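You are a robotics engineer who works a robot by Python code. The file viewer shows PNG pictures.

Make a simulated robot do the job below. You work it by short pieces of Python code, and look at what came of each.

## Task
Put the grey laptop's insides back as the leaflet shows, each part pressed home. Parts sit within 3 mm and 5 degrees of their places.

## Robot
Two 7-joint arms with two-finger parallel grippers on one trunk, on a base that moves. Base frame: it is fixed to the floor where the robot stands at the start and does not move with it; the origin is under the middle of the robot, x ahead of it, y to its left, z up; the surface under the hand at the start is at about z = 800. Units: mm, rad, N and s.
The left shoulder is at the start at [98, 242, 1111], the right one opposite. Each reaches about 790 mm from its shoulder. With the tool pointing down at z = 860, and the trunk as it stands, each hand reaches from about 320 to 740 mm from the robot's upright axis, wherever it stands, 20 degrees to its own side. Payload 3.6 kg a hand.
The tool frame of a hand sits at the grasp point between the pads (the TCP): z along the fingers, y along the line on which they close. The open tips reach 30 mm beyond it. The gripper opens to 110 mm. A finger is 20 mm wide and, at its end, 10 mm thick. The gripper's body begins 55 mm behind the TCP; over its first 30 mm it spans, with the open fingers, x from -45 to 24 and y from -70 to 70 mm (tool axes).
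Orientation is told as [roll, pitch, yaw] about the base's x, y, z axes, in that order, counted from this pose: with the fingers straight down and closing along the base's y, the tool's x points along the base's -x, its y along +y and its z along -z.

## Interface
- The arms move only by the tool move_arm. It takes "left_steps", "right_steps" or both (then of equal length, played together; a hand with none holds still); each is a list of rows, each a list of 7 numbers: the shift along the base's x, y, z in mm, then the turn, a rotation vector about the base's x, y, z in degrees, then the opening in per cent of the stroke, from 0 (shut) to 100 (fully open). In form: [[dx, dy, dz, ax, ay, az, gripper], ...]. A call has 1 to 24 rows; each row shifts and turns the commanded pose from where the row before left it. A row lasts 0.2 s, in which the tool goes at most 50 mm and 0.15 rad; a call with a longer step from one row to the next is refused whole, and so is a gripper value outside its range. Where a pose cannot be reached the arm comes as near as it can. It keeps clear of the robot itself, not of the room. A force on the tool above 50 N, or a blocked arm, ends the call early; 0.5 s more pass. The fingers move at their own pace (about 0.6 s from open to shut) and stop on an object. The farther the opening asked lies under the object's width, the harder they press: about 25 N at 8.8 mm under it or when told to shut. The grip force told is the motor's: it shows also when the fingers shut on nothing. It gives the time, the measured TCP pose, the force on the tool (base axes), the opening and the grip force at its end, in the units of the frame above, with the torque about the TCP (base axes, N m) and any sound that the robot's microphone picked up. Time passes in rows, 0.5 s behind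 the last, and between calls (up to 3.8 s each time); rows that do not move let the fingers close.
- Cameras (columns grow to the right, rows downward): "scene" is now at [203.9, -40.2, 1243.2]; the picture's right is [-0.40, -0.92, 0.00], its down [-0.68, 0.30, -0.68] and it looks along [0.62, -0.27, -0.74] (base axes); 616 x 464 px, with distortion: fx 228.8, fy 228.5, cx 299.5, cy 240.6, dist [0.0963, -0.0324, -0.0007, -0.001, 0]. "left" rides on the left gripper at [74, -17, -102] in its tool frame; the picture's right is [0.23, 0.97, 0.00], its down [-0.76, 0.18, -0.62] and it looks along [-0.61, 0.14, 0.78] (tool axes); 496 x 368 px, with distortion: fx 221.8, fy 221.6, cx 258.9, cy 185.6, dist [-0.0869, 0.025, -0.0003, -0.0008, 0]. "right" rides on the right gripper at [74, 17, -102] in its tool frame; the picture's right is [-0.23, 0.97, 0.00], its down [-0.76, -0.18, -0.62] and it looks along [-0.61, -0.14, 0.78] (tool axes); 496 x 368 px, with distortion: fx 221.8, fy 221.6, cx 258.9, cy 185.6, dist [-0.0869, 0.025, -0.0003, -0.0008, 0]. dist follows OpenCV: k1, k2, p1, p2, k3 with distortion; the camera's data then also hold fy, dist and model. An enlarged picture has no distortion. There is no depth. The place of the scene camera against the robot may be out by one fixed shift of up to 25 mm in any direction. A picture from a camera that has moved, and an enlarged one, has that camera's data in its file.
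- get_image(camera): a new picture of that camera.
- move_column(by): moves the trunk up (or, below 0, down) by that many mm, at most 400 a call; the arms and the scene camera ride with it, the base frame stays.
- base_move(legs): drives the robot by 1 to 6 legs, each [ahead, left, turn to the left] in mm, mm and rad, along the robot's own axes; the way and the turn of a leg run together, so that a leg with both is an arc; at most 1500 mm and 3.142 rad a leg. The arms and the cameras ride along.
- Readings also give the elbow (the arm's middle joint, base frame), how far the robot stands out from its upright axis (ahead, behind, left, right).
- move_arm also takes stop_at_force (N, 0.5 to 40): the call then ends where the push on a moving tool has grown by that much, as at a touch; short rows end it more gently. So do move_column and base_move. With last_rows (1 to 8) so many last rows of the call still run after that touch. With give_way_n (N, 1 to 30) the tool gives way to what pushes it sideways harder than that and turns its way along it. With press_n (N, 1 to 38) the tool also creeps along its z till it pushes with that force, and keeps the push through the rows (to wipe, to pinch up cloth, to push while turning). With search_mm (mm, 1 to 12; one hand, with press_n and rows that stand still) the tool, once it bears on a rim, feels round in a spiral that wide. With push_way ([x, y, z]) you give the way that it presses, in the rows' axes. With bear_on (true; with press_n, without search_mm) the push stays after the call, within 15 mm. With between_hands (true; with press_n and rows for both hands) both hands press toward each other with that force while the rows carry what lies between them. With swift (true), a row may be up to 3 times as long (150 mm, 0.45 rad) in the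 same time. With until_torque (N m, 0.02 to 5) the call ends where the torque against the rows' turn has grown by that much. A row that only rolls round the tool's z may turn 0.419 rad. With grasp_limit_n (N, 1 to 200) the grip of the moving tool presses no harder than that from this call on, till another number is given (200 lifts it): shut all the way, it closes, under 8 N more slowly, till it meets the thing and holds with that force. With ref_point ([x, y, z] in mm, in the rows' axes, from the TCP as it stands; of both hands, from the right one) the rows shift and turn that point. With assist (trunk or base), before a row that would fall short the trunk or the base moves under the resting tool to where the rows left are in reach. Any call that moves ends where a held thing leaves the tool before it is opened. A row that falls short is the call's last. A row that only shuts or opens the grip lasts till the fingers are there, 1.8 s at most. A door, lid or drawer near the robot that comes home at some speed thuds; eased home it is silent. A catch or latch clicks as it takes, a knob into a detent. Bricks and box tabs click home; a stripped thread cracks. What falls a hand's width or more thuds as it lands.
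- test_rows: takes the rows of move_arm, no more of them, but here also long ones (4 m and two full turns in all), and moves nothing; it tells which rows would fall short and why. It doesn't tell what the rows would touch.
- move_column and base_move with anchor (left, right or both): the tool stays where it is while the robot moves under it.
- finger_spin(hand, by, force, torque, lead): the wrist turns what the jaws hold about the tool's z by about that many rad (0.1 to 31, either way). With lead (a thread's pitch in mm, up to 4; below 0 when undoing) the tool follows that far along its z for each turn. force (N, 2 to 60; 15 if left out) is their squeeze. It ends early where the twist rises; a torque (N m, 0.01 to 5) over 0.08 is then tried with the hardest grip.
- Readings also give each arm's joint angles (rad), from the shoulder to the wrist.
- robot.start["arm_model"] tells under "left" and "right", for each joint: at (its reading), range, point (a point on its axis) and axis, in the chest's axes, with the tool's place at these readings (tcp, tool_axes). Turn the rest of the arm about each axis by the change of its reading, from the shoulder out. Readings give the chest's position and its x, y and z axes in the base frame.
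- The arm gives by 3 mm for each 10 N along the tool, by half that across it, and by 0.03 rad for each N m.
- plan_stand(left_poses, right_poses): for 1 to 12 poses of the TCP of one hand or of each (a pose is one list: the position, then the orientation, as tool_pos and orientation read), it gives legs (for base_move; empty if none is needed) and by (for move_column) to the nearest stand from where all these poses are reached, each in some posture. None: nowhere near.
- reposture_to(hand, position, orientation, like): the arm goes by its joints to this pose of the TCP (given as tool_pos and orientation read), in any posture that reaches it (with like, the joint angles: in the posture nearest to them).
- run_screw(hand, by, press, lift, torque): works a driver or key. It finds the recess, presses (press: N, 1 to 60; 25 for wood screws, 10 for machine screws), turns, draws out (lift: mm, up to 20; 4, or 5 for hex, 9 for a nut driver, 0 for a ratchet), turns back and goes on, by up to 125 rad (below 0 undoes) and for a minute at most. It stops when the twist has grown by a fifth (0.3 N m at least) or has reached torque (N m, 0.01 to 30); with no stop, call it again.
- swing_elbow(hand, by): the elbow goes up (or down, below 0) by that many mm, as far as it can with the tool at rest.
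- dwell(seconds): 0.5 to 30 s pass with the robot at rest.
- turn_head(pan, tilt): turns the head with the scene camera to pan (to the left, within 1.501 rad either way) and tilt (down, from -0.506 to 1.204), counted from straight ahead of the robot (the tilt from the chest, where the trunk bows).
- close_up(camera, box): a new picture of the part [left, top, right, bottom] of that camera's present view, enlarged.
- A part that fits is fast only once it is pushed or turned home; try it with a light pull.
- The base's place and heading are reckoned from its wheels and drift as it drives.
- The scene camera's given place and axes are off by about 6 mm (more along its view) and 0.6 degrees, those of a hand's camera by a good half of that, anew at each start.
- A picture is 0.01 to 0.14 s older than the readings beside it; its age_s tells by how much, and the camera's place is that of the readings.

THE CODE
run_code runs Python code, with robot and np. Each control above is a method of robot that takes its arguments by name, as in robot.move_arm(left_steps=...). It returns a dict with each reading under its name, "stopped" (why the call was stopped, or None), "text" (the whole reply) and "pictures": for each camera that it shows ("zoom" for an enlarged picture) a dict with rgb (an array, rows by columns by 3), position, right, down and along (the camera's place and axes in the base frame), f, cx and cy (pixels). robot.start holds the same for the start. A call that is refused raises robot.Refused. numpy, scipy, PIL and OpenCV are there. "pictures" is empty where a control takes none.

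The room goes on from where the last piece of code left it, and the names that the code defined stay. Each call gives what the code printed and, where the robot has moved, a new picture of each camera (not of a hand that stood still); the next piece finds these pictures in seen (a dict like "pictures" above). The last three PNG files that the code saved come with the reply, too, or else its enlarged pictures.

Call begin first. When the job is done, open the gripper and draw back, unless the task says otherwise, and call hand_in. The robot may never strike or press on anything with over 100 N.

Request:
begin()

```text
The code runs in /workdir/runs/start0.
time_s: 0.0
left_tool_pos: [509.7, 444.2, 1057.0]
left_orientation: [0.001, 0.002, 0.0]
left_wrist_force: [-0.3, 0.2, 0.2]
left_ft_torque: [0.01, 0.0, 0.0]
left_opening: 110.2
left_grasp_force: 0.1
left_joint angles: [2.248, 1.15, -1.761, 1.503, 2.566, -2.278, 1.182]
left_elbow: [235.6, 515.8, 1175.4]
right_tool_pos: [414.8, -390.0, 1055.4]
right_orientation: [-0.002, 0.0, 0.003]
right_wrist_force: [0.5, 1.6, -0.6]
right_ft_torque: [-0.03, -0.01, -0.02]
right_opening: 109.7
right_grasp_force: 0.0
right_joint angles: [1.866, 1.335, -1.194, 1.997, 2.84, -2.59, 1.761]
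right_elbow: [197.3, -537.5, 1129.7]
trunk travel left (down, up): [-229.0, 535.0]
robot x, y, heading: [-1.0, -2.0, 0.0]
stands out: [566.0, 270.0, 578.0, 608.0]
chest position: [79.2, 0.9, 1115.4]
chest axes: [[0.9756, 0.0, -0.2195], [0.0, 1.0, 0.0], [0.2195, 0.0, 0.9756]]
head pan, tilt: [-0.414, 0.829]
at 0 s; pictures: scene, right, left
```

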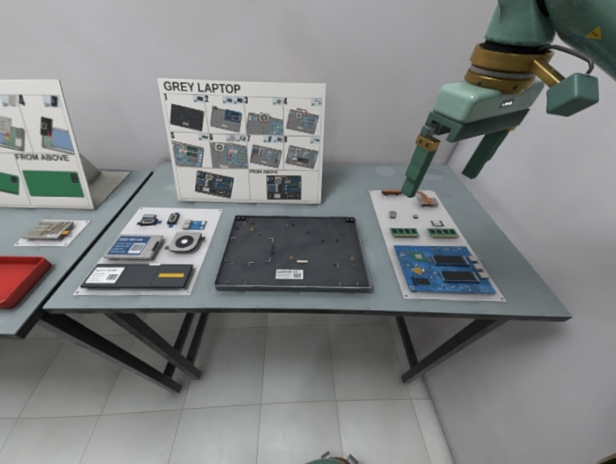

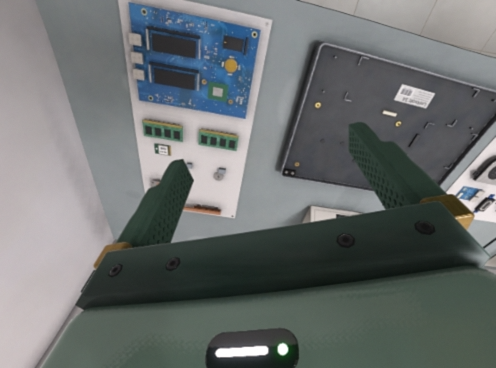

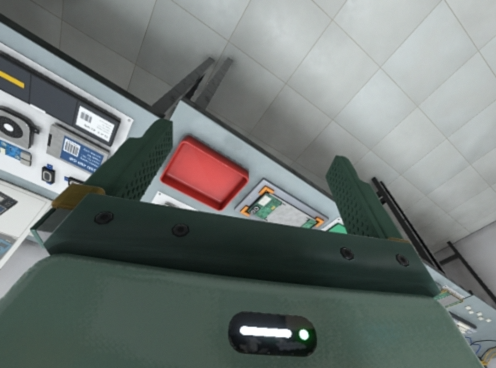

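```python
print(robot.start.keys())
print(robot.start['text'])
print({k:(v if k!='rgb' else v.shape) for k,v in robot.start['pictures']['scene'].items()})
print(robot.start['arm_model'])
r=robot.close_up(camera='scene', box=[150,70,335,210])
print(r['text'])
print({k:(v if k!='rgb' else v.shape) for k,v in r['pictures']['zoom'].items()})
```

```text
dict_keys(['stopped', 'text', 'time_s', 'left_tool_pos', 'left_orientation', 'left_wrist_force', 'left_ft_torque', 'left_opening', 'left_grasp_force', 'left_joint angles', 'left_elbow', 'right_tool_pos', 'right_orientation', 'right_wrist_force', 'right_ft_torque', 'right_opening', 'right_grasp_force', 'right_joint angles', 'right_elbow', 'trunk travel left (down, up)', 'robot x, y, heading', 'stands out', 'chest position', 'chest axes', 'head pan, tilt', 'pictures', 'arm_model'])
time_s: 0.0
left_tool_pos: [509.7, 444.2, 1057.0]
left_orientation: [0.001, 0.002, 0.0]
left_wrist_force: [-0.3, 0.2, 0.2]
left_ft_torque: [0.01, 0.0, 0.0]
left_opening: 110.2
left_grasp_force: 0.1
left_joint angles: [2.248, 1.15, -1.761, 1.503, 2.566, -2.278, 1.182]
left_elbow: [235.6, 515.8, 1175.4]
right_tool_pos: [414.8, -390.0, 1055.4]
right_orientation: [-0.002, 0.0, 0.003]
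right_wrist_force: [0.5, 1.6, -0.6]
right_ft_torque: [-0.03, -0.01, -0.02]
right_opening: 109.7
right_grasp_force: 0.0
right_joint angles: [1.866, 1.335, -1.194, 1.997, 2.84, -2.59, 1.761]
right_elbow: [197.3, -537.5, 1129.7]
trunk travel left (down, up): [-229.0, 535.0]
robot x, y, heading: [-1.0, -2.0, 0.0]
stands out: [566.0, 270.0, 578.0, 608.0]
chest position: [79.2, 0.9, 1115.4]
chest axes: [[0.9756, 0.0, -0.2195], [0.0, 1.0, 0.0], [0.2195, 0.0, 0.9756]]
head pan, tilt: [-0.414, 0.829]
{'position': array([ 203.9,  -40.2, 1243.2]), 'right': array([-4.013e-01, -9.160e-01,  2.000e-04]), 'down': array([-0.6757,  0.2959, -0.6752]), 'along': array([ 0.6184, -0.2711, -0.7377]), 'f': 228.8, 'cx': 299.5, 'cy': 240.6, 'fy': 228.5, 'dist': array([ 0.0963, -0.0324, -0.0007, -0.001 ,  0.    ]), 'model': 'radial', 'age_s': 0.018, 'rgb': (464, 616, 3)}
{'left': {'at': [2.24816, 1.15087, -1.76156, 1.50343, 2.56633, -2.27713, 1.18124], 'range': [[-1.15192, 2.96706], [-0.40143, 2.56563], [-2.56563, 2.56563], [0.03491, 2.51327], [-2.86234, 2.86234], [-2.86234, 2.86234], [-3.00197, 3.00197]], 'point': [[19.3, 173.7, 0.2], [19.3, 241.7, 0.2], [49.1, 327.2, 24.1], [142.2, 514.9, 92.0], [227.0, 511.1, 138.4], [390.8, 444.9, 222.8], [402.9, 444.9, 169.1]], 'axis': [[0.0, -1.0, 0.0], [-0.6272, 0.0, 0.7789], [-0.3175, -0.9131, -0.2557], [0.481, 0.0773, -0.8733], [-0.8367, 0.338, -0.4309], [-0.8913, -0.329, 0.3119], [-0.2198, 0.0, 0.9756]], 'slides': [False, False, False, False, False, False, False], 'tcp': [432.6, 444.9, 37.4], 'tool_axes': [[-0.9756, -0.0002, -0.2198], [-0.0002, 1.0, -0.0001], [0.2198, 0.0, -0.9756]]}, 'right': {'at': [1.86628, 1.33588, -1.19468, 1.99613, 2.83913, -2.59042, 1.76156], 'range': [[-1.15192, 2.96706], [-0.40143, 2.56563], [-2.56563, 2.56563], [0.03491, 2.51327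], [-2.86234, 2.86234], [-2.86234, 2.86234], [-3.00197, 3.00197]], 'point': [[19.3, -173.7, 0.2], [19.3, -241.7, 0.2], [40.2, -332.7, 6.5], [110.9, -538.8, 39.3], [181.1, -506.9, 97.6], [298.3, -389.7, 201.8], [310.4, -389.7, 148.2]], 'axis': [[0.0, -1.0, 0.0], [0.2917, 0.0, -0.9565], [0.2226, -0.9725, 0.0679], [-0.613, -0.0855, 0.7854], [0.5986, 0.5985, 0.5324], [0.9391, 0.1646, -0.3015], [0.2195, -0.001, -0.9756]], 'slides': [False, False, False, False, False, False, False], 'tcp': [340.1, -389.9, 16.5], 'tool_axes': [[-0.9756, -0.001, -0.2195], [-0.0008, 1.0, -0.0012], [0.2195, -0.001, -0.9756]]}}
3.43 times; it has an f, cx and cy of its own
{'position': array([ 203.9,  -40.2, 1243.2]), 'right': array([-4.013e-01, -9.160e-01,  2.000e-04]), 'down': array([-0.6757,  0.2959, -0.6752]), 'along': array([ 0.6184, -0.2711, -0.7377]), 'f': 784.5, 'cx': 494.5, 'cy': 562.3, 'age_s': 0.018, 'rgb': (462, 616, 3)}
at 0 s; pictures: 002_zoom.png
```

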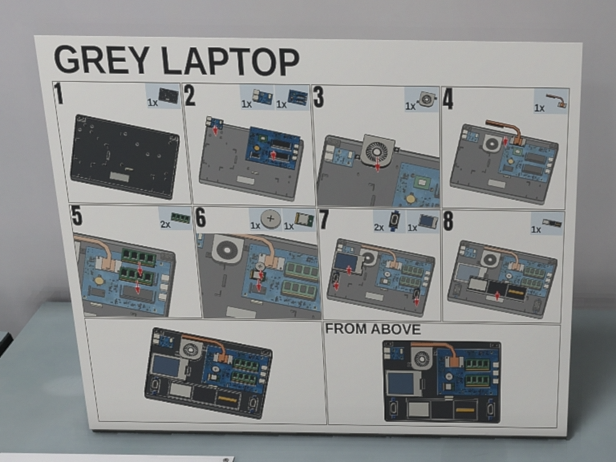

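```python
from PIL import Image
import cv2
def save(rgb,name,scale=1):
    im=Image.fromarray(np.asarray(rgb).astype(np.uint8))
    if scale!=1: im=im.resize((int(im.width*scale),int(im.height*scale)),Image.LANCZOS)
    im.save(name)
def zoom(cam,box,name=None,scale=1):
    r=robot.close_up(camera=cam,box=[int(b) for b in box])
    p=r['pictures']['zoom']
    if name: save(p['rgb'],name,scale)
    return p
z1=zoom('scene',[160,88,250,156],'a.png',1.6)
z2=zoom('scene',[238,90,328,158],'b.png',1.6)
z3=zoom('scene',[180,150,320,210],'c.png',1.6)
```

```text
at 0 s; pictures: a.png, b.png, c.png
```

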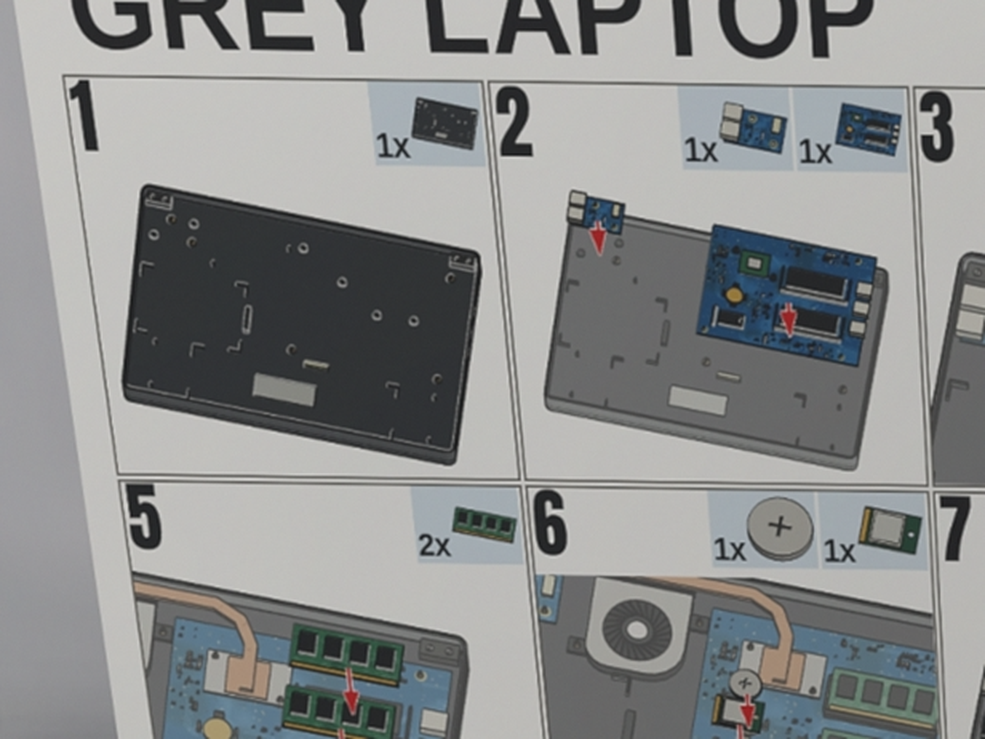

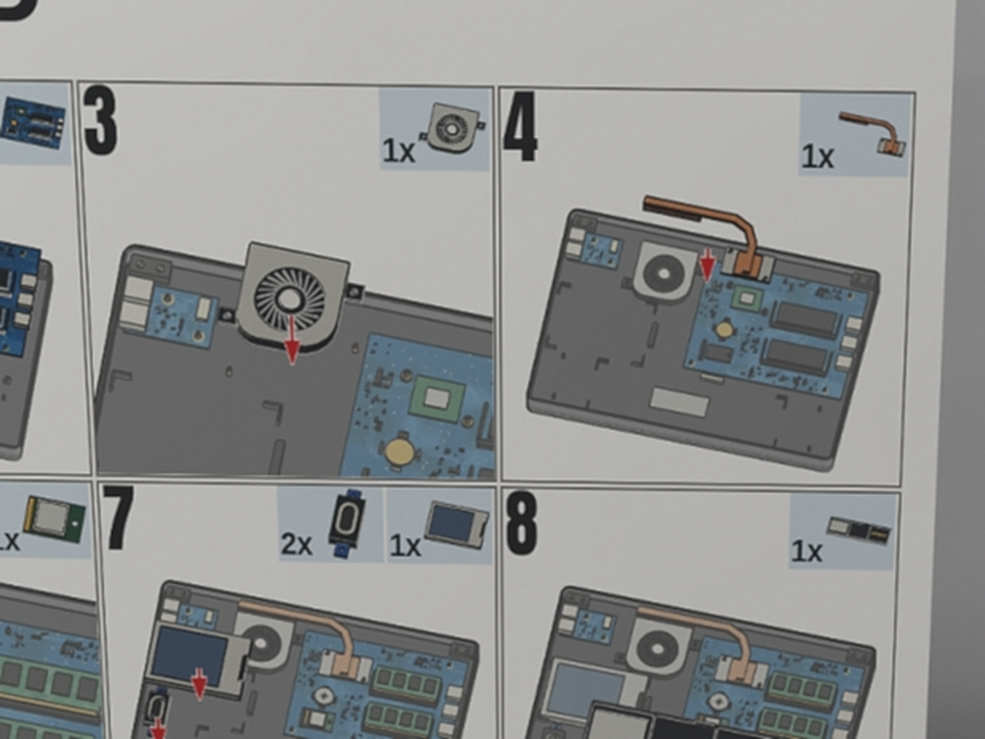

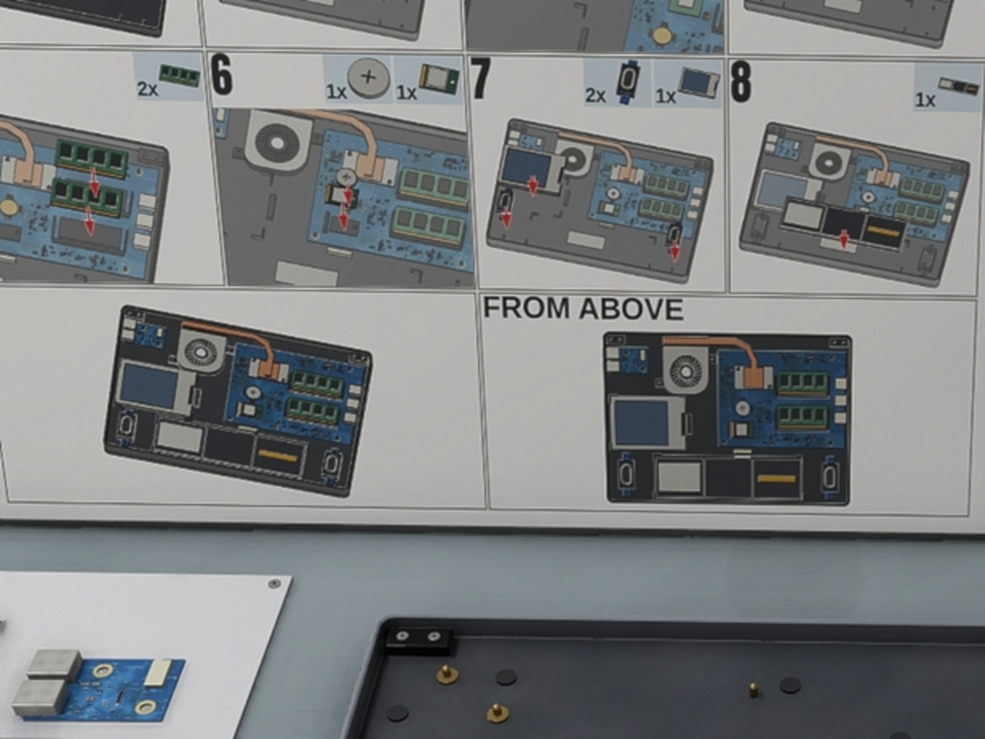

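```python
z1=zoom('scene',[200,190,385,310],'a.png',1.8)
z2=zoom('scene',[65,195,230,305],'b.png',1.8)
z3=zoom('scene',[355,180,520,310],'c.png',1.8)
```

```text
at 0 s; pictures: a.png, b.png, c.png
```

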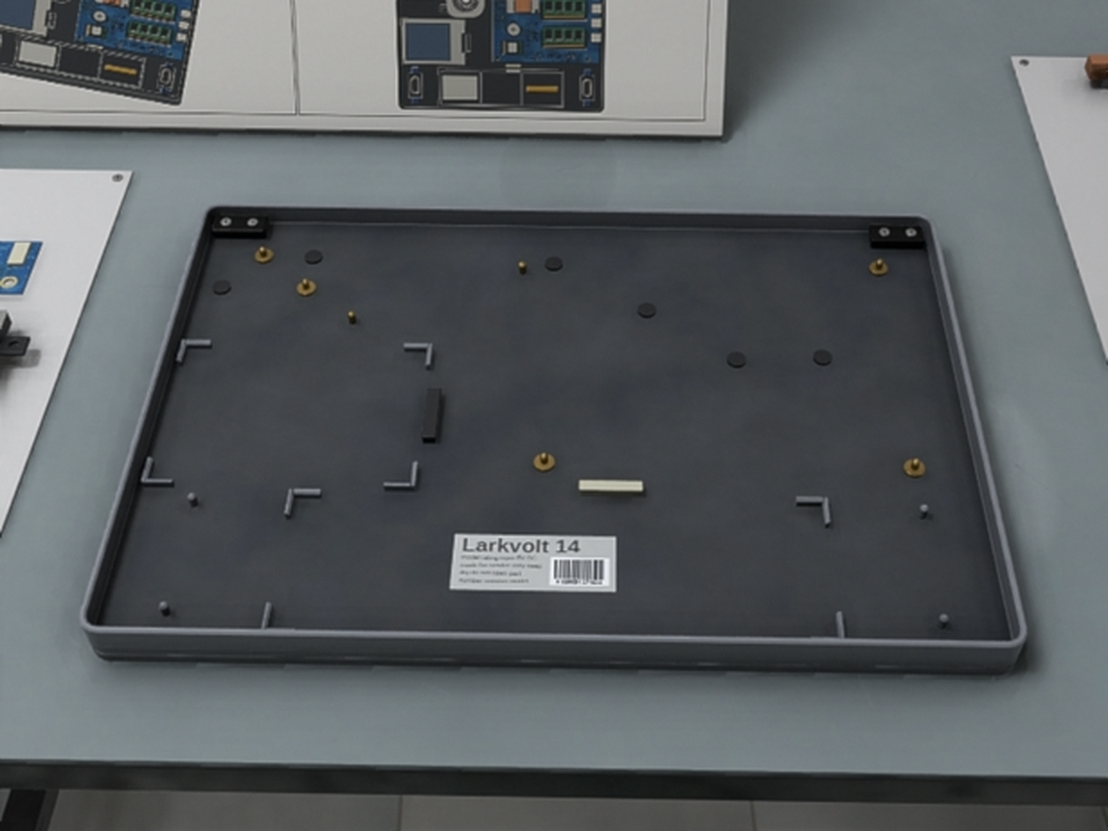

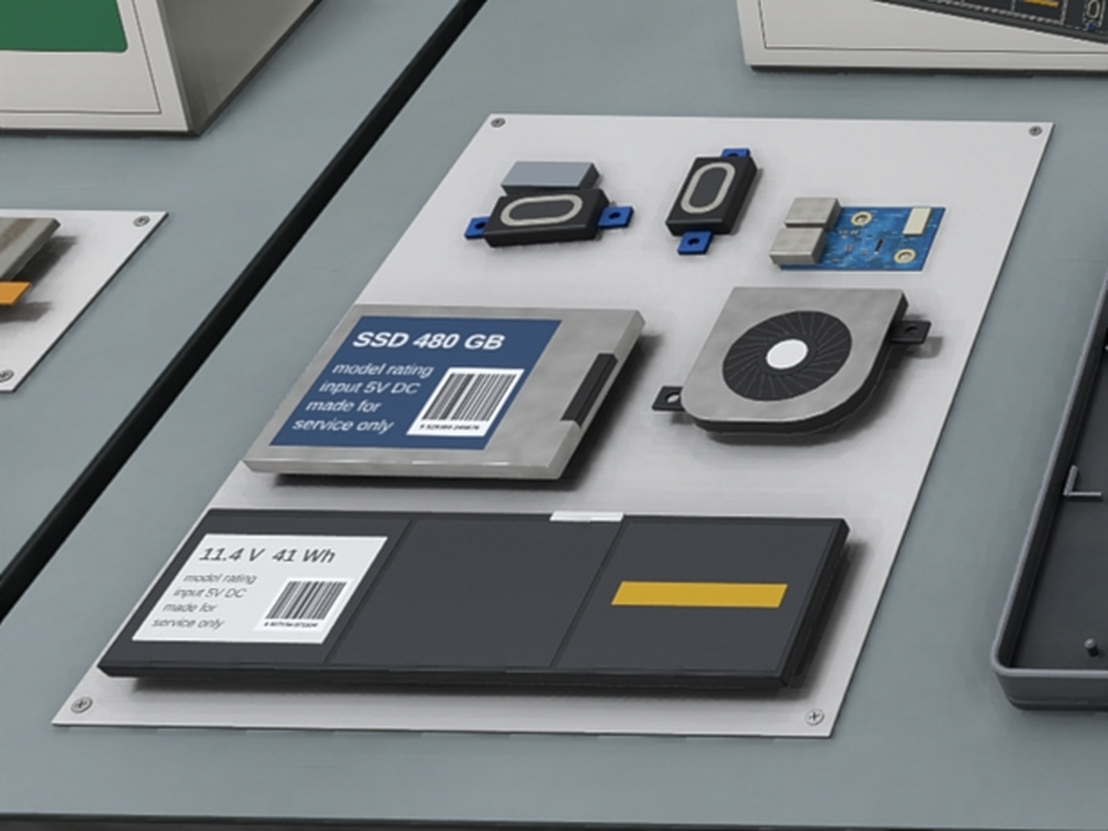

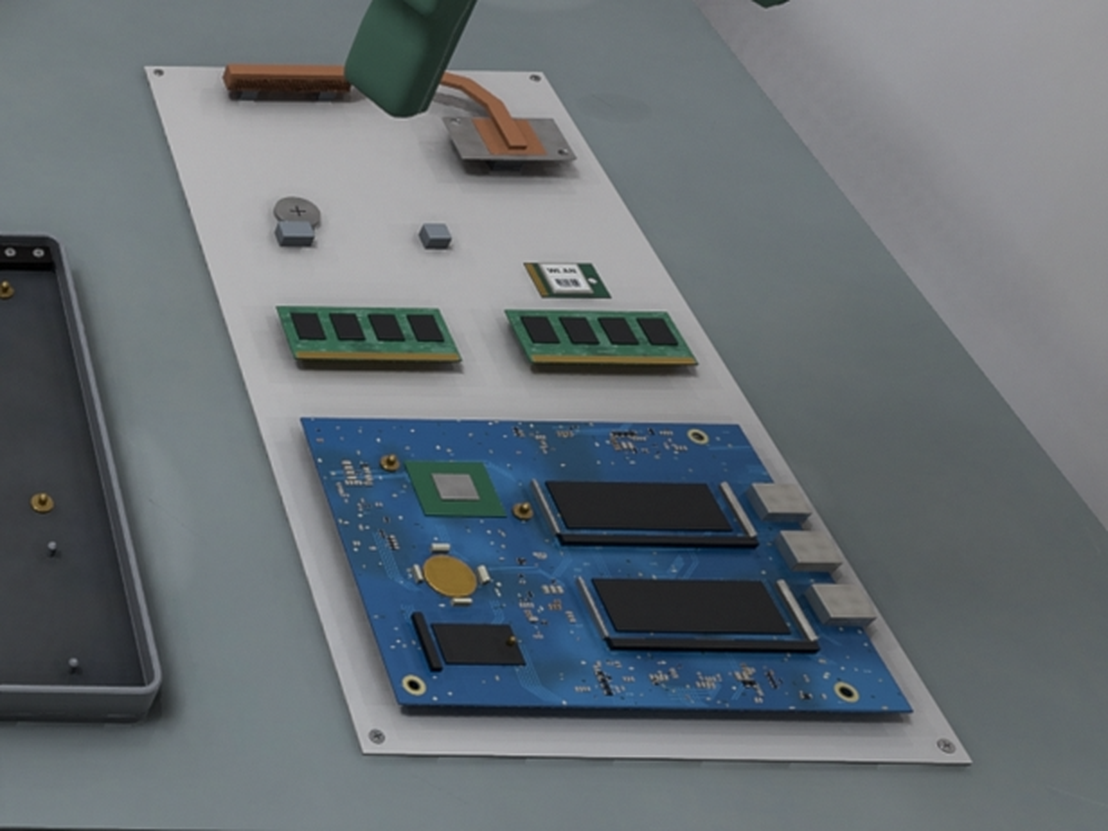

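```python
from scipy.spatial.transform import Rotation as Rot
np.set_printoptions(precision=2,suppress=True,linewidth=150)
def camR(p):
    M=np.array([p['right'],p['down'],p['along']],float)
    U,S,Vt=np.linalg.svd(M); return U@Vt   # rows: right, down, along
def Kd(p):
    K=np.array([[p['f'],0,p['cx']],[0,p.get('fy',p['f']),p['cy']],[0,0,1.]])
    d=np.array(p['dist'],float) if 'dist' in p and p['dist'] is not None else np.zeros(5)
    return K,d
def ray(p,uv):
    K,d=Kd(p)
    n=cv2.undistortPointsIter(np.array(uv,float).reshape(-1,1,2),K,d,None,None,(cv2.TERM_CRITERIA_COUNT,50,1e-9)).reshape(-1,2)
    v=np.c_[n,np.ones(len(n))]@camR(p)
    return v/np.linalg.norm(v,axis=1,keepdims=True)
def hit(p,uv,z):
    v=ray(p,uv); o=np.array(p['position'],float)
    t=(z-o[2])/v[:,2]
    return np.squeeze(o+v*t[:,None])
def proj(p,X):
    X=np.array(X,float).reshape(-1,3)
    c=(X-np.array(p['position']))@camR(p).T
    K,d=Kd(p)
    x=c[:,0]/c[:,2]; y=c[:,1]/c[:,2]; r2=x*x+y*y
    k=1+d[0]*r2+d[1]*r2*r2+d[4]*r2**3
    xd=x*k+2*d[2]*x*y+d[3]*(r2+2*x*x); yd=y*k+d[2]*(r2+2*y*y)+2*d[3]*x*y
    uv=np.c_[K[0,0]*xd+K[0,2],K[1,1]*yd+K[1,2]]
    uv[(c[:,2]<=0)|(r2>4)]=-1e4
    return np.squeeze(uv)
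S0=robot.start['pictures']['scene']
pts={'tableFL':(42,309),'tableFR':(572,318),'shellFL':(215,287),'shellFR':(374,290),'shellBL':(235,215),'shellBR':(356,218),'matL_FL':(73,295),'matL_FR':(190,295),'matL_BR':(222,209),'matR_FL':(403,299),'matR_FR':(506,302),'matR_BL':(369,190),'leafL':(178,200),'leafR':(321,204)}
for k,v in pts.items(): print(k,hit(S0,v,800 if 'shell' not in k else 818))
```

```text
tableFL [610.38 329.79 800.  ]
tableFR [ 183.24 -598.48  800.  ]
shellFL [510.37  18.69 818.  ]
shellFR [ 370.24 -282.52  818.  ]
shellBL [720.6  -71.07 818.  ]
shellBR [ 575.25 -372.75  818.  ]
matL_FL [622.47 282.63 800.  ]
matL_FR [525.15  71.45 800.  ]
matL_BR [783.81 -43.81 800.  ]
matR_FL [ 336.57 -334.9   800.  ]
matR_FR [ 253.54 -517.7   800.  ]
matR_BL [ 688.93 -499.    800.  ]
leafL [876.48  67.65 800.  ]
leafR [ 688.46 -324.57  800.  ]
at 0 s; pictures: none, as the robot has not moved
```

```python
r=robot.turn_head(pan=-1.4,tilt=0.75); Pr=r['pictures'].get('scene') or robot.get_image(camera='scene')['pictures']['scene']
save(Pr['rgb'],'a.png',1.5)
r=robot.turn_head(pan=-0.414,tilt=1.2); Pd=r['pictures'].get('scene') or robot.get_image(camera='scene')['pictures']['scene']
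save(Pd['rgb'],'b.png',1.5)
th=-0.432
Ru=np.array([[np.cos(th),np.sin(th),0],[-np.sin(th),np.cos(th),0],[0,0,1]])
for uv in [(420,370),(455,463),(435,410)]: print(Ru@hit(S0,uv,0))
for uv in [(394,246),(464,247),(497,294),(410,291)]: print(Ru@hit(S0,uv,812))
print(r['text'])
```

```text
[ 520.92 -514.95    0.  ]
[ 214.78 -537.15    0.  ]
[ 373.2  -524.74    0.  ]
[ 582.94 -177.16  812.  ]
[ 583.11 -339.59  812.  ]
[ 457.61 -345.64  812.  ]
[ 458.19 -177.09  812.  ]
time_s: 3.3
left_tool_pos: [509.7, 444.2, 1057.0]
left_orientation: [0.001, 0.002, 0.0]
left_wrist_force: [0.2, 0.6, 0.1]
left_ft_torque: [0.01, 0.02, -0.02]
left_opening: 110.2
left_grasp_force: 0.0
left_joint angles: [2.248, 1.15, -1.761, 1.503, 2.566, -2.278, 1.182]
left_elbow: [235.6, 515.8, 1175.4]
right_tool_pos: [414.8, -390.0, 1055.4]
right_orientation: [-0.002, 0.0, 0.003]
right_wrist_force: [-1.4, 0.1, 0.0]
right_ft_torque: [0.0, -0.01, 0.0]
right_opening: 109.7
right_grasp_force: 0.0
right_joint angles: [1.866, 1.335, -1.194, 1.997, 2.84, -2.59, 1.761]
right_elbow: [197.3, -537.5, 1129.7]
trunk travel left (down, up): [-229.0, 535.0]
robot x, y, heading: [-1.0, -2.0, 0.0]
stands out: [566.0, 270.0, 578.0, 608.0]
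chest position: [79.2, 0.9, 1115.4]
chest axes: [[0.9756, 0.0, -0.2195], [0.0, 1.0, 0.0], [0.2195, 0.0, 0.9756]]
head pan, tilt: [-0.415, 1.201]
at 3 s; pictures: scene, a.png, b.png
```

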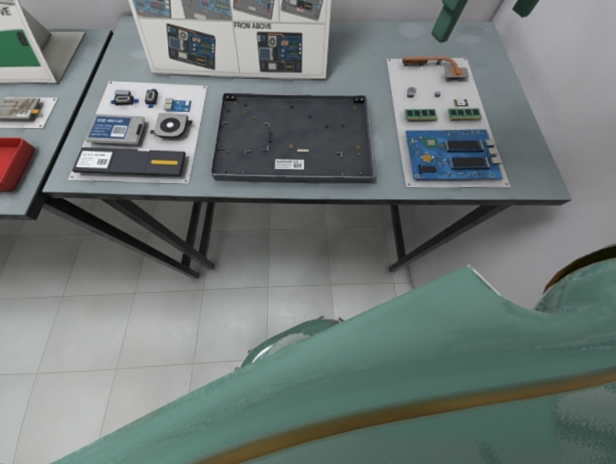

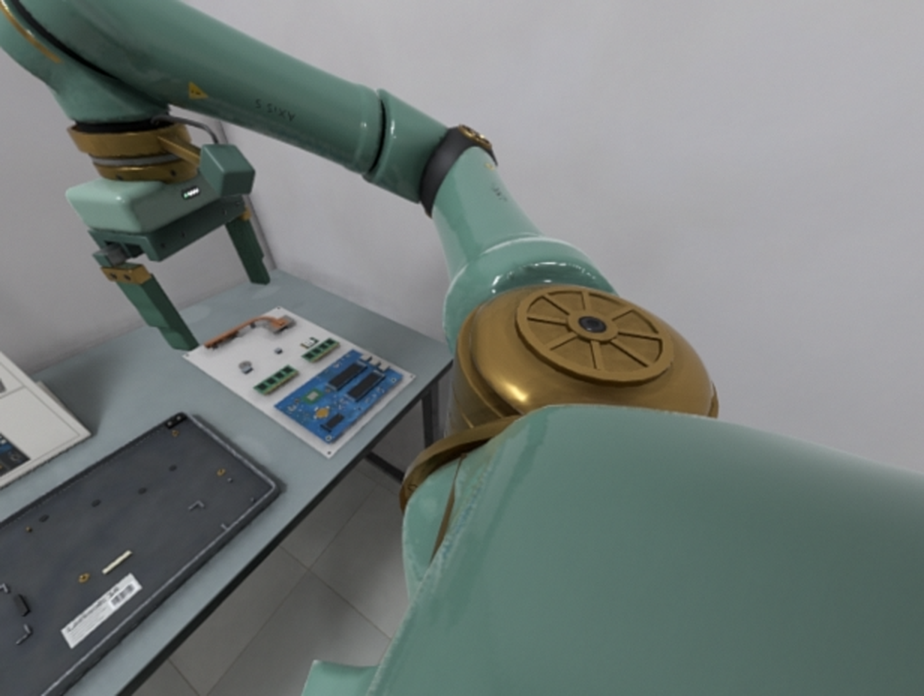

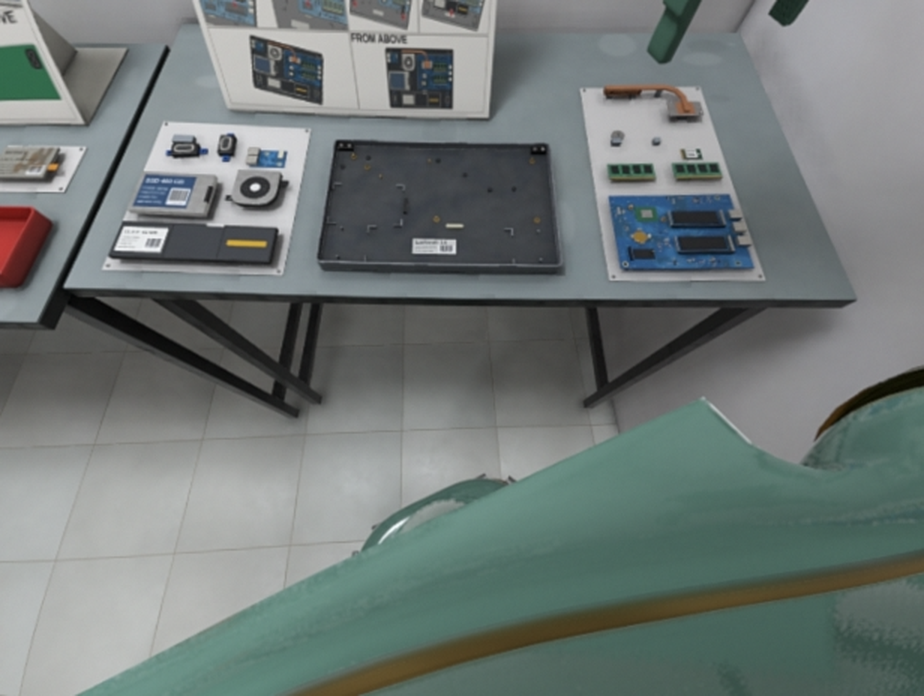

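```python
r=robot.turn_head(pan=0,tilt=0.95)
r=robot.base_move(legs=[[57,123,0],[0,0,-0.432],[100,0,0]])
print(r['text'])
```

```text
time_s: 8.8
left_tool_pos: [799.7, 279.2, 1056.5]
left_orientation: [0.0, 0.0, -0.424]
left_wrist_force: [-0.2, -0.7, -0.6]
left_ft_torque: [-0.01, -0.07, 0.01]
left_opening: 110.2
left_grasp_force: 0.1
left_joint angles: [2.248, 1.15, -1.761, 1.503, 2.567, -2.278, 1.182]
left_elbow: [577.2, 452.6, 1175.4]
right_tool_pos: [369.0, -442.3, 1056.2]
right_orientation: [-0.001, 0.001, -0.425]
right_wrist_force: [-0.6, -1.0, 0.0]
right_ft_torque: [0.01, -0.02, 0.03]
right_opening: 109.7
right_grasp_force: 0.1
right_joint angles: [1.868, 1.335, -1.196, 1.995, 2.84, -2.592, 1.763]
right_elbow: [110.0, -491.2, 1127.6]
trunk travel left (down, up): [-229.0, 535.0]
robot x, y, heading: [152.7, 81.0, -0.431]
stands out: [566.0, 318.0, 578.0, 608.0]
chest position: [224.1, 51.9, 1115.2]
chest axes: [[0.8889, -0.4023, -0.2189], [0.4123, 0.911, 0.0], [0.1994, -0.0903, 0.9757]]
head pan, tilt: [0.0, 0.951]
at 9 s; pictures: scene, right, left
```

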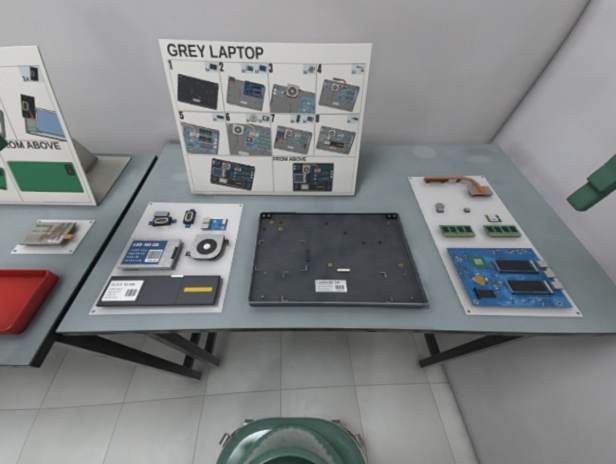

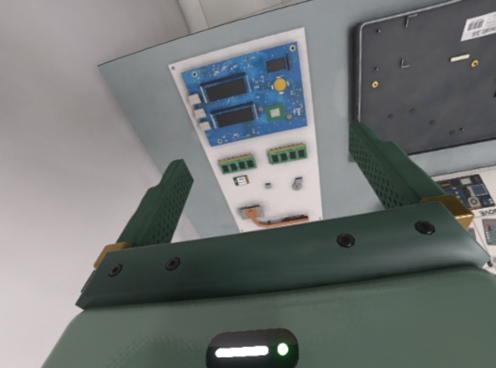

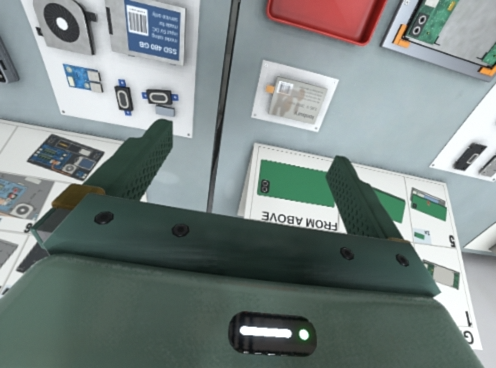

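```python
import pickle, time
th=-0.432
Ru=np.array([[np.cos(th),np.sin(th),0],[-np.sin(th),np.cos(th),0],[0,0,1]])
R0=np.diag([-1.,1,-1])
ST={'r':r}
def W(p):
    q=dict(p)
    for k in ('position','right','down','along'): q[k]=Ru@np.array(p[k],float)
    return q
def pose(h,r=None):
    r=r or ST['r']
    return Ru@np.array(r[h+'_tool_pos'],float), Ru@Rot.from_euler('xyz',r[h+'_orientation']).as_matrix()@R0
def ori(yaw=0,pitch=0,roll=0):
    # degrees; pitch and roll about the hand's own horizontal axes, then yaw
    return Rot.from_euler('xyz',[roll,pitch,yaw],degrees=True).as_matrix()@R0
def eul(R): return Rot.from_matrix(R@R0).as_euler('xyz',degrees=True)
def force(h,r=None):
    r=r or ST['r']; return Ru@np.array(r[h+'_wrist_force'],float)
def show(h,r=None):
    r=r or ST['r']; p,R=pose(h,r)
    print(h,'pos',p,'rpy',eul(R),'F',force(h,r),'T',Ru@np.array(r[h+'_ft_torque']),'open',r[h+'_opening'],'grip',r[h+'_grasp_force'],'elb',(Ru@np.array(r[h+'_elbow'])).round(),'stop',r['stopped'])
def extra(r):
    known=('time_s','left_','right_','trunk travel','robot x','stands out','chest ','head pan')
    L=[l for l in r['text'].split('\n') if not l.startswith(known)]
    if L: print('  >>',' | '.join(L))
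GR={'left':100,'right':100}
def mkrows(dp,rv,g,step=40,astep=0.13,n=None):
    n=n or max(1,int(np.ceil(max(np.linalg.norm(dp)/step,np.linalg.norm(rv)/astep))))
    return [list(map(float,Ru.T@dp/n))+list(map(float,np.degrees(Ru.T@rv)/n))+[float(g)] for i in range(n)]
def run(h,rows,**kw):
    for i in range(0,len(rows),24):
        r=robot.move_arm(**{h+'_steps':rows[i:i+24]},**kw); ST['r']=r; extra(r)
        if r['stopped']: print('STOPPED',r['stopped']); break
    return r
def delta(h,p=None,R=None):
    p0,Rc=pose(h)
    dp=np.zeros(3) if p is None else np.array(p,float)-p0
    rv=np.zeros(3) if R is None else Rot.from_matrix(R@Rc.T).as_rotvec()
    return dp,rv
def goto(h,p=None,R=None,g=None,step=40,astep=0.13,**kw):
    if g is not None: GR[h]=g
    dp,rv=delta(h,p,R)
    return run(h,mkrows(dp,rv,GR[h],step,astep),**kw)
def rel(h,dp=(0,0,0),rv=(0,0,0),g=None,step=40,n=None,**kw):
    if g is not None: GR[h]=g
    return run(h,mkrows(np.array(dp,float),np.radians(np.array(rv,float)),GR[h],step,n=n),**kw)
def test(h,p=None,R=None):
    dp,rv=delta(h,p,R)
    t=robot.test_rows(**{h+'_steps':mkrows(dp,rv,GR[h],n=8)})
    print(t['text']); return t
def img(cam):
    r=robot.get_image(camera=cam); return W(r['pictures'][cam])
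def zoom(cam,box,name=None,scale=1):
    r=robot.close_up(camera=cam,box=[int(round(b)) for b in box])
    p=W(r['pictures']['zoom'])
    if name: save(p['rgb'],name,scale)
    return p
S1=W(seen['scene'])
for k,uv,z in [('wall',(442,365),0),('wall',(478,460),0),('tabFL',(57,332),800),('tabFR',(615,338),800),('shFL',(248,304),818),('shFR',(429,305),818),('shBL',(260,212),818),('shBR',(398,213),818),('leafL',(192,195),800),('leafR',(355,196),800),('base',(290,418),250)]: print(k,hit(S1,uv,z))
show('left');show('right')
print(Ru@np.array(r['chest position']))
print(test('right',[600,-260,960],ori(0)))
```

```text
wall [ 482.77 -514.6     0.  ]
wall [ 170.35 -533.57    0.  ]
tabFL [417.29 557.12 800.  ]
tabFR [ 413.79 -392.35  800.  ]
shFL [456.37 237.39 818.  ]
shFR [459.09 -90.9  818.  ]
shBL [684.94 240.4  818.  ]
shBR [683.04 -90.65 818.  ]
leafL [758.48 427.88 800.  ]
leafR [760.47  -2.87 800.  ]
base [284.59 172.5  250.  ]
left pos [ 609.33  588.37 1056.5 ] rpy [0.   0.   0.46] F [ 0.11 -0.72 -0.6 ] T [ 0.02 -0.07  0.01] open 110.2 grip 0.1 elb [ 335.  653. 1175.] stop None
right pos [ 520.29 -247.17 1056.2 ] rpy [-0.06  0.06  0.4 ] F [-0.13 -1.16  0.  ] T [ 0.02 -0.01  0.03] open 109.7 grip 0.1 elb [ 306. -400. 1128.] stop None
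[ 181.78  140.96 1115.2 ]
every row is in reach
{'stopped': None, 'text': 'every row is in reach', 'every row is in reach': '', 'pictures': {}}
at 9 s; pictures: scene
```

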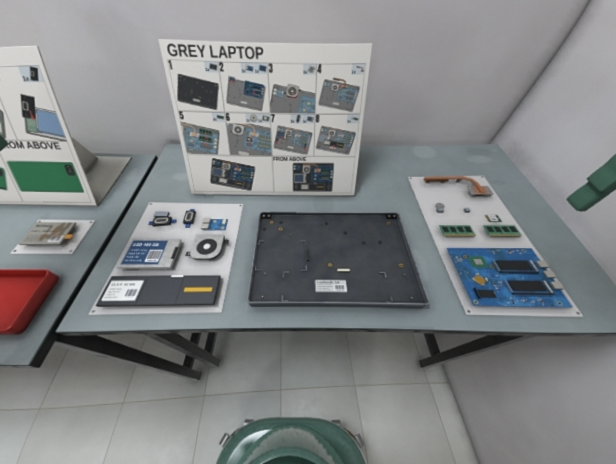

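```python
r=goto('right',[560,-260,1000],ori(0,15)); show('right')
t=time.time()
P=img('right'); print(time.time()-t, P['position'],P['along'])
t=time.time()
z=zoom('right',[150,10,350,160],'a.png',2); print(time.time()-t,z['f'],z['cx'],z['cy'],z['rgb'].shape)
```

```text
  >> right joints allow a turn about the tool's z of: [1.92, -4.538]
right pos [ 562.58 -259.61 1000.6 ] rpy [ 0.06 14.95 -0.11] F [-0.31 -0.03  0.1 ] T [-0.03 -0.03 -0.02] open 109.7 grip 0.1 elb [ 350. -378. 1136.] stop None
0.5676698684692383 [ 516.75 -241.42 1118.6 ] [ 0.38 -0.14 -0.91]
0.741314172744751 507.4 269.4 427.4 (369, 496, 3)
at 11 s; pictures: scene, right, a.png
```

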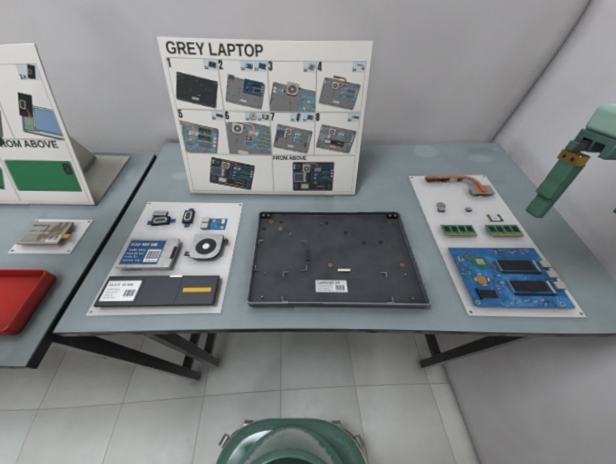

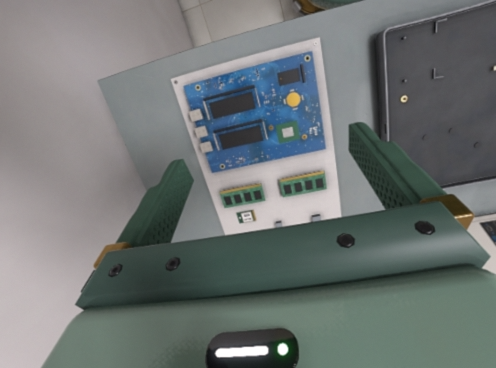

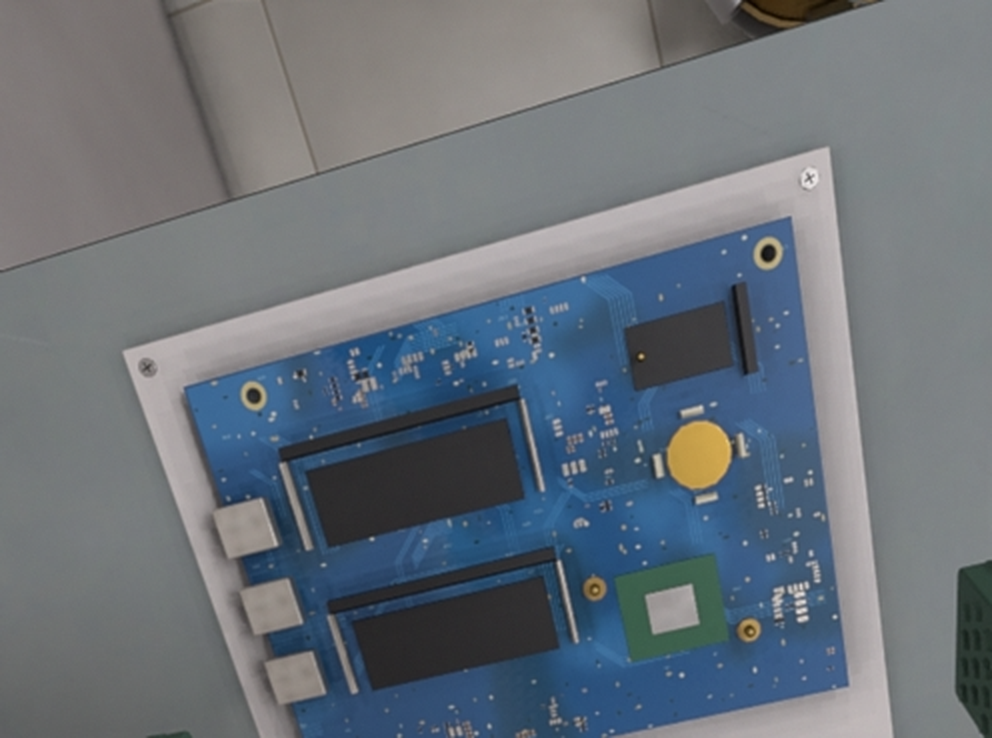

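```python
MOUNT={}
def getmount(h,P):
    p,R=pose(h); 
    return R.T@(P['position']-p), camR(P)@R    # cam pos in tool, rows = cam axes in tool
MOUNT['right']=getmount('right',P); print(MOUNT['right'])
INTR={'right':{k:P[k] for k in('f','fy','cx','cy','dist')}}
def hires(cam,box,k=3):
    Wd,Hd=(616,464) if cam=='scene' else (496,368)
    x0,y0,x1,y1=box; x0=max(0,x0);y0=max(0,y0);x1=min(Wd,x1);y1=min(Hd,y1)
    tw,thh=Wd/k,Hd/k
    nx=max(1,int(np.ceil((x1-x0-tw)/(tw*0.85)))+1); ny=max(1,int(np.ceil((y1-y0-thh)/(thh*0.85)))+1)
    xs=np.linspace(x0,x1-tw,nx) if nx>1 else [np.clip((x0+x1-tw)/2,0,Wd-tw)]
    ys=np.linspace(y0,y1-thh,ny) if ny>1 else [np.clip((y0+y1-thh)/2,0,Hd-thh)]
    T=[zoom(cam,[x,y,min(Wd,x+tw),min(Hd,y+thh)]) for y in ys for x in xs]
    if len(T)==1: out=T[0]
    else:
        f=max(t['f'] for t in T)
        ex=np.array([[(-t['cx'])/t['f'],(-t['cy'])/t['f'],(t['rgb'].shape[1]-1-t['cx'])/t['f'],(t['rgb'].shape[0]-1-t['cy'])/t['f']] for t in T])
        a0,b0=ex[:,0].min(),ex[:,1].min(); a1,b1=ex[:,2].max(),ex[:,3].max()
        w=int((a1-a0)*f)+1; hh=int((b1-b0)*f)+1; cx=-a0*f; cy=-b0*f
        acc=np.zeros((hh,w,3),np.float32); wt=np.zeros((hh,w),np.float32)
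        for t in T:
            s=f/t['f']; M=np.array([[s,0,cx-s*t['cx']],[0,s,cy-s*t['cy']]])
            H_,W_=t['rgb'].shape[:2]
            m=np.minimum.outer(np.minimum(np.arange(H_),np.arange(H_)[::-1]),np.minimum(np.arange(W_),np.arange(W_)[::-1])).astype(np.float32)
            m=np.minimum(m,20)
            ww=cv2.warpAffine(m,M,(w,hh)); acc+=cv2.warpAffine(np.asarray(t['rgb'],np.float32),M,(w,hh),flags=cv2.INTER_CUBIC,borderMode=cv2.BORDER_REPLICATE)*ww[...,None]; wt+=ww
        out=dict(T[0]); out.update(rgb=np.clip(acc/np.maximum(wt,1e-6)[...,None],0,255).astype(np.uint8),f=f,cx=cx,cy=cy)
    if cam!='scene':
        out['tool']=pose(cam); out['hand']=cam; out['joints']=ST['r'][cam+'_joint angles']; out['opening']=ST['r'][cam+'_opening']
    return out
def campose(h,p=None,R=None):
    if p is None: p,R=pose(h)
    c,A=MOUNT[h]; M=A@R.T
    d=dict(INTR[h]); d.update(position=p+R@c,right=M[0],down=M[1],along=M[2]); return d
def aimpos(h,T,R,d,uv=(255,110)):
    c=campose(h,np.zeros(3),R); v=ray(c,uv)[0]
    return np.array(T,float)-v*d-c['position']
def boxof(c,pts,m=4):
    uv=proj(c,pts).reshape(-1,2); return [uv[:,0].min()-m,uv[:,1].min()-m,uv[:,0].max()+m,uv[:,1].max()+m]
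def rect(u0,u1,v0,v1,z): return np.array([[u0,v0,z],[u0,v1,z],[u1,v0,z],[u1,v1,z]],float)
def ortho(P,u0,u1,v0,v1,z,s=4):
    # picture: up = +u, right = -v ; s px per mm
    us=u1-(np.arange(int((u1-u0)*s))+0.0)/s; vs=v1-(np.arange(int((v1-v0)*s))+0.0)/s
    U,V=np.meshgrid(us,vs,indexing='ij')
    uv=proj(P,np.c_[U.ravel(),V.ravel(),np.full(U.size,z)]).astype(np.float32)
    return cv2.remap(np.asarray(P['rgb'],np.uint8),uv[:,0].reshape(U.shape),uv[:,1].reshape(U.shape),cv2.INTER_CUBIC)
def grid(im,u0,u1,v0,v1,s,step=10,col=(255,255,0)):
    im=im.copy()
    for u in np.arange(np.ceil(u0/step)*step,u1,step):
        y=int(round((u1-u)*s)); cv2.line(im,(0,y),(8,y),col,1); cv2.putText(im,'%d'%u,(10,y+4),0,0.38,col,1)
        for v in np.arange(np.ceil(v0/step)*step,v1,step):
            x=int(round((v1-v)*s)); cv2.drawMarker(im,(x,y),col,cv2.MARKER_CROSS,4,1)
    for v in np.arange(np.ceil(v0/step)*step,v1,step):
        x=int(round((v1-v)*s)); cv2.line(im,(x,0),(x,8),col,1); cv2.putText(im,'%d'%v,(x-14,20),0,0.38,col,1)
    return im
views=[(0,15,0,290),(0,0,0,230),(0,30,0,230),(0,10,20,250),(0,10,-20,250),(40,15,0,240),(85,10,0,230),(85,25,0,290),(-40,15,0,240),(-70,10,0,230),(0,-15,0,260)]
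TB=[520,-255,812]
for yw,pt,rl,d in views:
    R=ori(yw,pt,rl); p=aimpos('right',TB,R,d); print(yw,pt,rl,p,end=' '); test('right',p,R)
```

```text
(array([  74.76,   18.2 , -102.15]), array([[-0.23,  0.97, -0.  ],
       [-0.76, -0.18, -0.62],
       [-0.61, -0.14,  0.78]]))
0 15 0 [ 546.45 -246.92  982.14] every row is in reach
0 0 0 [ 520.8  -252.35  926.63] every row is in reach
0 30 0 [ 578.01 -252.35  910.88] every row is in reach
0 10 20 [ 536.5  -296.46  938.01] every row is in reach
0 10 -20 [ 535.97 -205.15  935.01] every row is in reach
40 15 0 [ 540.53 -233.14  932.46] every row is in reach
85 10 0 [ 519.17 -234.15  924.75] every row is in reach
85 25 0 [ 516.79 -198.92  974.96] every row is in reach
-40 15 0 [ 545.1  -271.42  932.46] every row is in reach
-70 10 0 [ 529.57 -273.54  924.75] every row is in reach
0 -15 0 [ 474.47 -249.63  947.75] every row is in reach
at 11 s; pictures: scene
```

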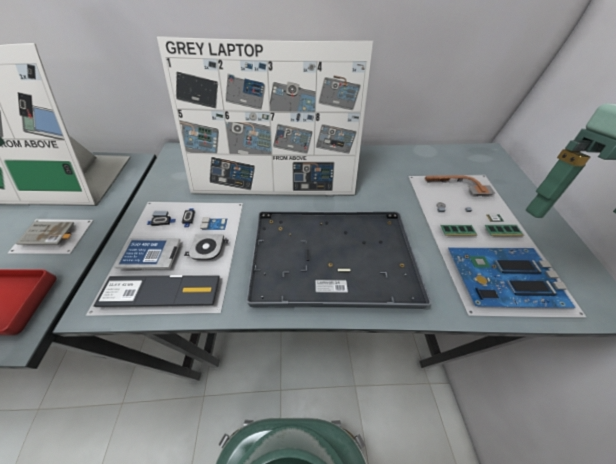

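```python
CAL={'right':[],'left':[]}
for yw,pt,rl,d in views:
    R=ori(yw,pt,rl); p=aimpos('right',TB,R,d)
    r=goto('right',p,R)
    if r['stopped']: break
    r=robot.dwell(seconds=0.5); ST['r']=r
    show('right')
    Q=hires('right',boxof(campose('right'),rect(450,590,-345,-170,812)),3)
    m=getmount('right',Q); print('   ',m[0],np.degrees(Rot.from_matrix(m[1]@MOUNT['right'][1].T).as_rotvec()),Q['rgb'].shape)
    CAL['right'].append(Q)
ims=[ortho(Q,440,600,-355,-160,812,2) for Q in CAL['right']]
while len(ims)%4: ims.append(ims[0]*0)
save(np.vstack([np.hstack(ims[i:i+4]) for i in range(0,len(ims),4)]),'a.png')
```

```text
>> right joints allow a turn about the tool's z of: [1.92, -4.712]
right pos [ 543.71 -247.82  982.3 ] rpy [-0.06 15.07  0.34] F [ 0.13 -0.27  0.3 ] T [0.03 0.01 0.  ] open 109.7 grip 0.0 elb [ 339. -384. 1127.] stop None
    [  73.55   19.15 -103.14] [ 0.03  0.03 -0.16] (454, 505, 3)
  >> right joints allow a turn about the tool's z of: [1.745, -4.363]
right pos [ 521.35 -251.63  926.8 ] rpy [-0.29 -0.06 -0.11] F [-0.73 -0.33  0.3 ] T [0.   0.01 0.02] open 109.7 grip 0.0 elb [ 277. -406. 1107.] stop None
    [  74.43   17.84 -103.86] [ 0.03  0.1  -0.14] (572, 675, 3)
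  >> right joints allow a turn about the tool's z of: [2.094, -4.538]
right pos [ 577.48 -253.72  911.4 ] rpy [ 0.17 30.14 -0.34] F [ 0.8  -0.29 -0.1 ] T [ 0.02  0.02 -0.01] open 109.7 grip 0.1 elb [ 399. -343. 1108.] stop None
    [  73.34   17.87 -103.29] [ 0.21  0.   -0.02] (570, 640, 3)
  >> right joints allow a turn about the tool's z of: [2.094, -4.014]
right pos [ 535.53 -295.53  937.  ] rpy [19.65  9.74  0.29] F [ 0.38 -0.59 -0.4 ] T [ 0.   -0.01  0.  ] open 109.7 grip 0.0 elb [ 280. -404. 1105.] stop None
    [  74.84   18.89 -103.73] [ 0.04  0.16 -0.13] (578, 626, 3)
  >> right joints allow a turn about the tool's z of: [1.571, -5.061]
right pos [ 538.66 -205.33  935.1 ] rpy [-19.71  10.08  -0.17] F [-0.15 -0.62 -0.4 ] T [-0.01 -0.   -0.02] open 109.7 grip 0.1 elb [ 381. -357. 1124.] stop None
    [  74.08   17.84 -101.91] [ 0.11  0.09 -0.07] (505, 550, 3)
  >> right joints allow a turn about the tool's z of: [2.269, -4.363]
right pos [ 539.26 -231.48  932.  ] rpy [ 0.23 15.07 40.05] F [-0.48  0.33 -0.2 ] T [ 0.02 -0.01  0.01] open 109.7 grip 0.0 elb [ 348. -379. 1100.] stop None
    [  73.38   16.86 -103.93] [ 0.16  0.25 -0.1 ] (625, 686, 3)
  >> right joints allow a turn about the tool's z of: [2.967, -3.491]
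right pos [ 518.54 -235.75  925.9 ] rpy [-0.34  9.68 84.86] F [ 0.44 -0.24 -0.5 ] T [0.   0.04 0.01] open 109.7 grip 0.0 elb [ 305. -395. 1083.] stop None
    [  72.89   17.08 -103.42] [ 0.09 -0.02  0.05] (623, 625, 3)
  >> right joints allow a turn about the tool's z of: [2.793, -3.84]
right pos [ 516.55 -198.46  975.  ] rpy [ 0.34 25.15 85.2 ] F [ 0.59  0.38 -0.3 ] T [-0.04  0.05  0.  ] open 109.7 grip 0.1 elb [ 370. -363. 1136.] stop None
    [  72.03   17.72 -102.62] [-0.04  0.18 -0.11] (551, 518, 3)
  >> right joints allow a turn about the tool's z of: [1.396, -4.887]
right pos [ 545.01 -271.67  933.6 ] rpy [ -0.06  15.07 -40.11] F [-0.34  0.5   0.3 ] T [-0.01  0.    0.  ] open 109.7 grip 0.0 elb [ 307. -392. 1137.] stop None
    [  74.66   18.84 -100.36] [0.11 0.1  0.02] (653, 678, 3)
  >> right joints allow a turn about the tool's z of: [0.698, -5.236]
right pos [ 528.75 -273.66  923.3 ] rpy [ -0.17  10.03 -69.96] F [-0.26  0.32 -0.3 ] T [-0.01 -0.02 -0.01] open 109.7 grip 0.1 elb [ 271. -407. 1128.] stop None
    [  74.79   17.76 -101.58] [ 0.19  0.06 -0.  ] (621, 553, 3)
  >> right joints allow a turn about the tool's z of: [1.745, -4.363]
right pos [ 474.45 -247.82  947.9 ] rpy [  0.06 -14.95   0.23] F [-0.26  0.32  0.5 ] T [0.01 0.03 0.01] open 109.7 grip 0.1 elb [ 187. -413. 1095.] stop None
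    [  72.96   17.25 -102.17] [ 0.05  0.08 -0.03] (464, 594, 3)
at 35 s; pictures: scene, right, a.png
```

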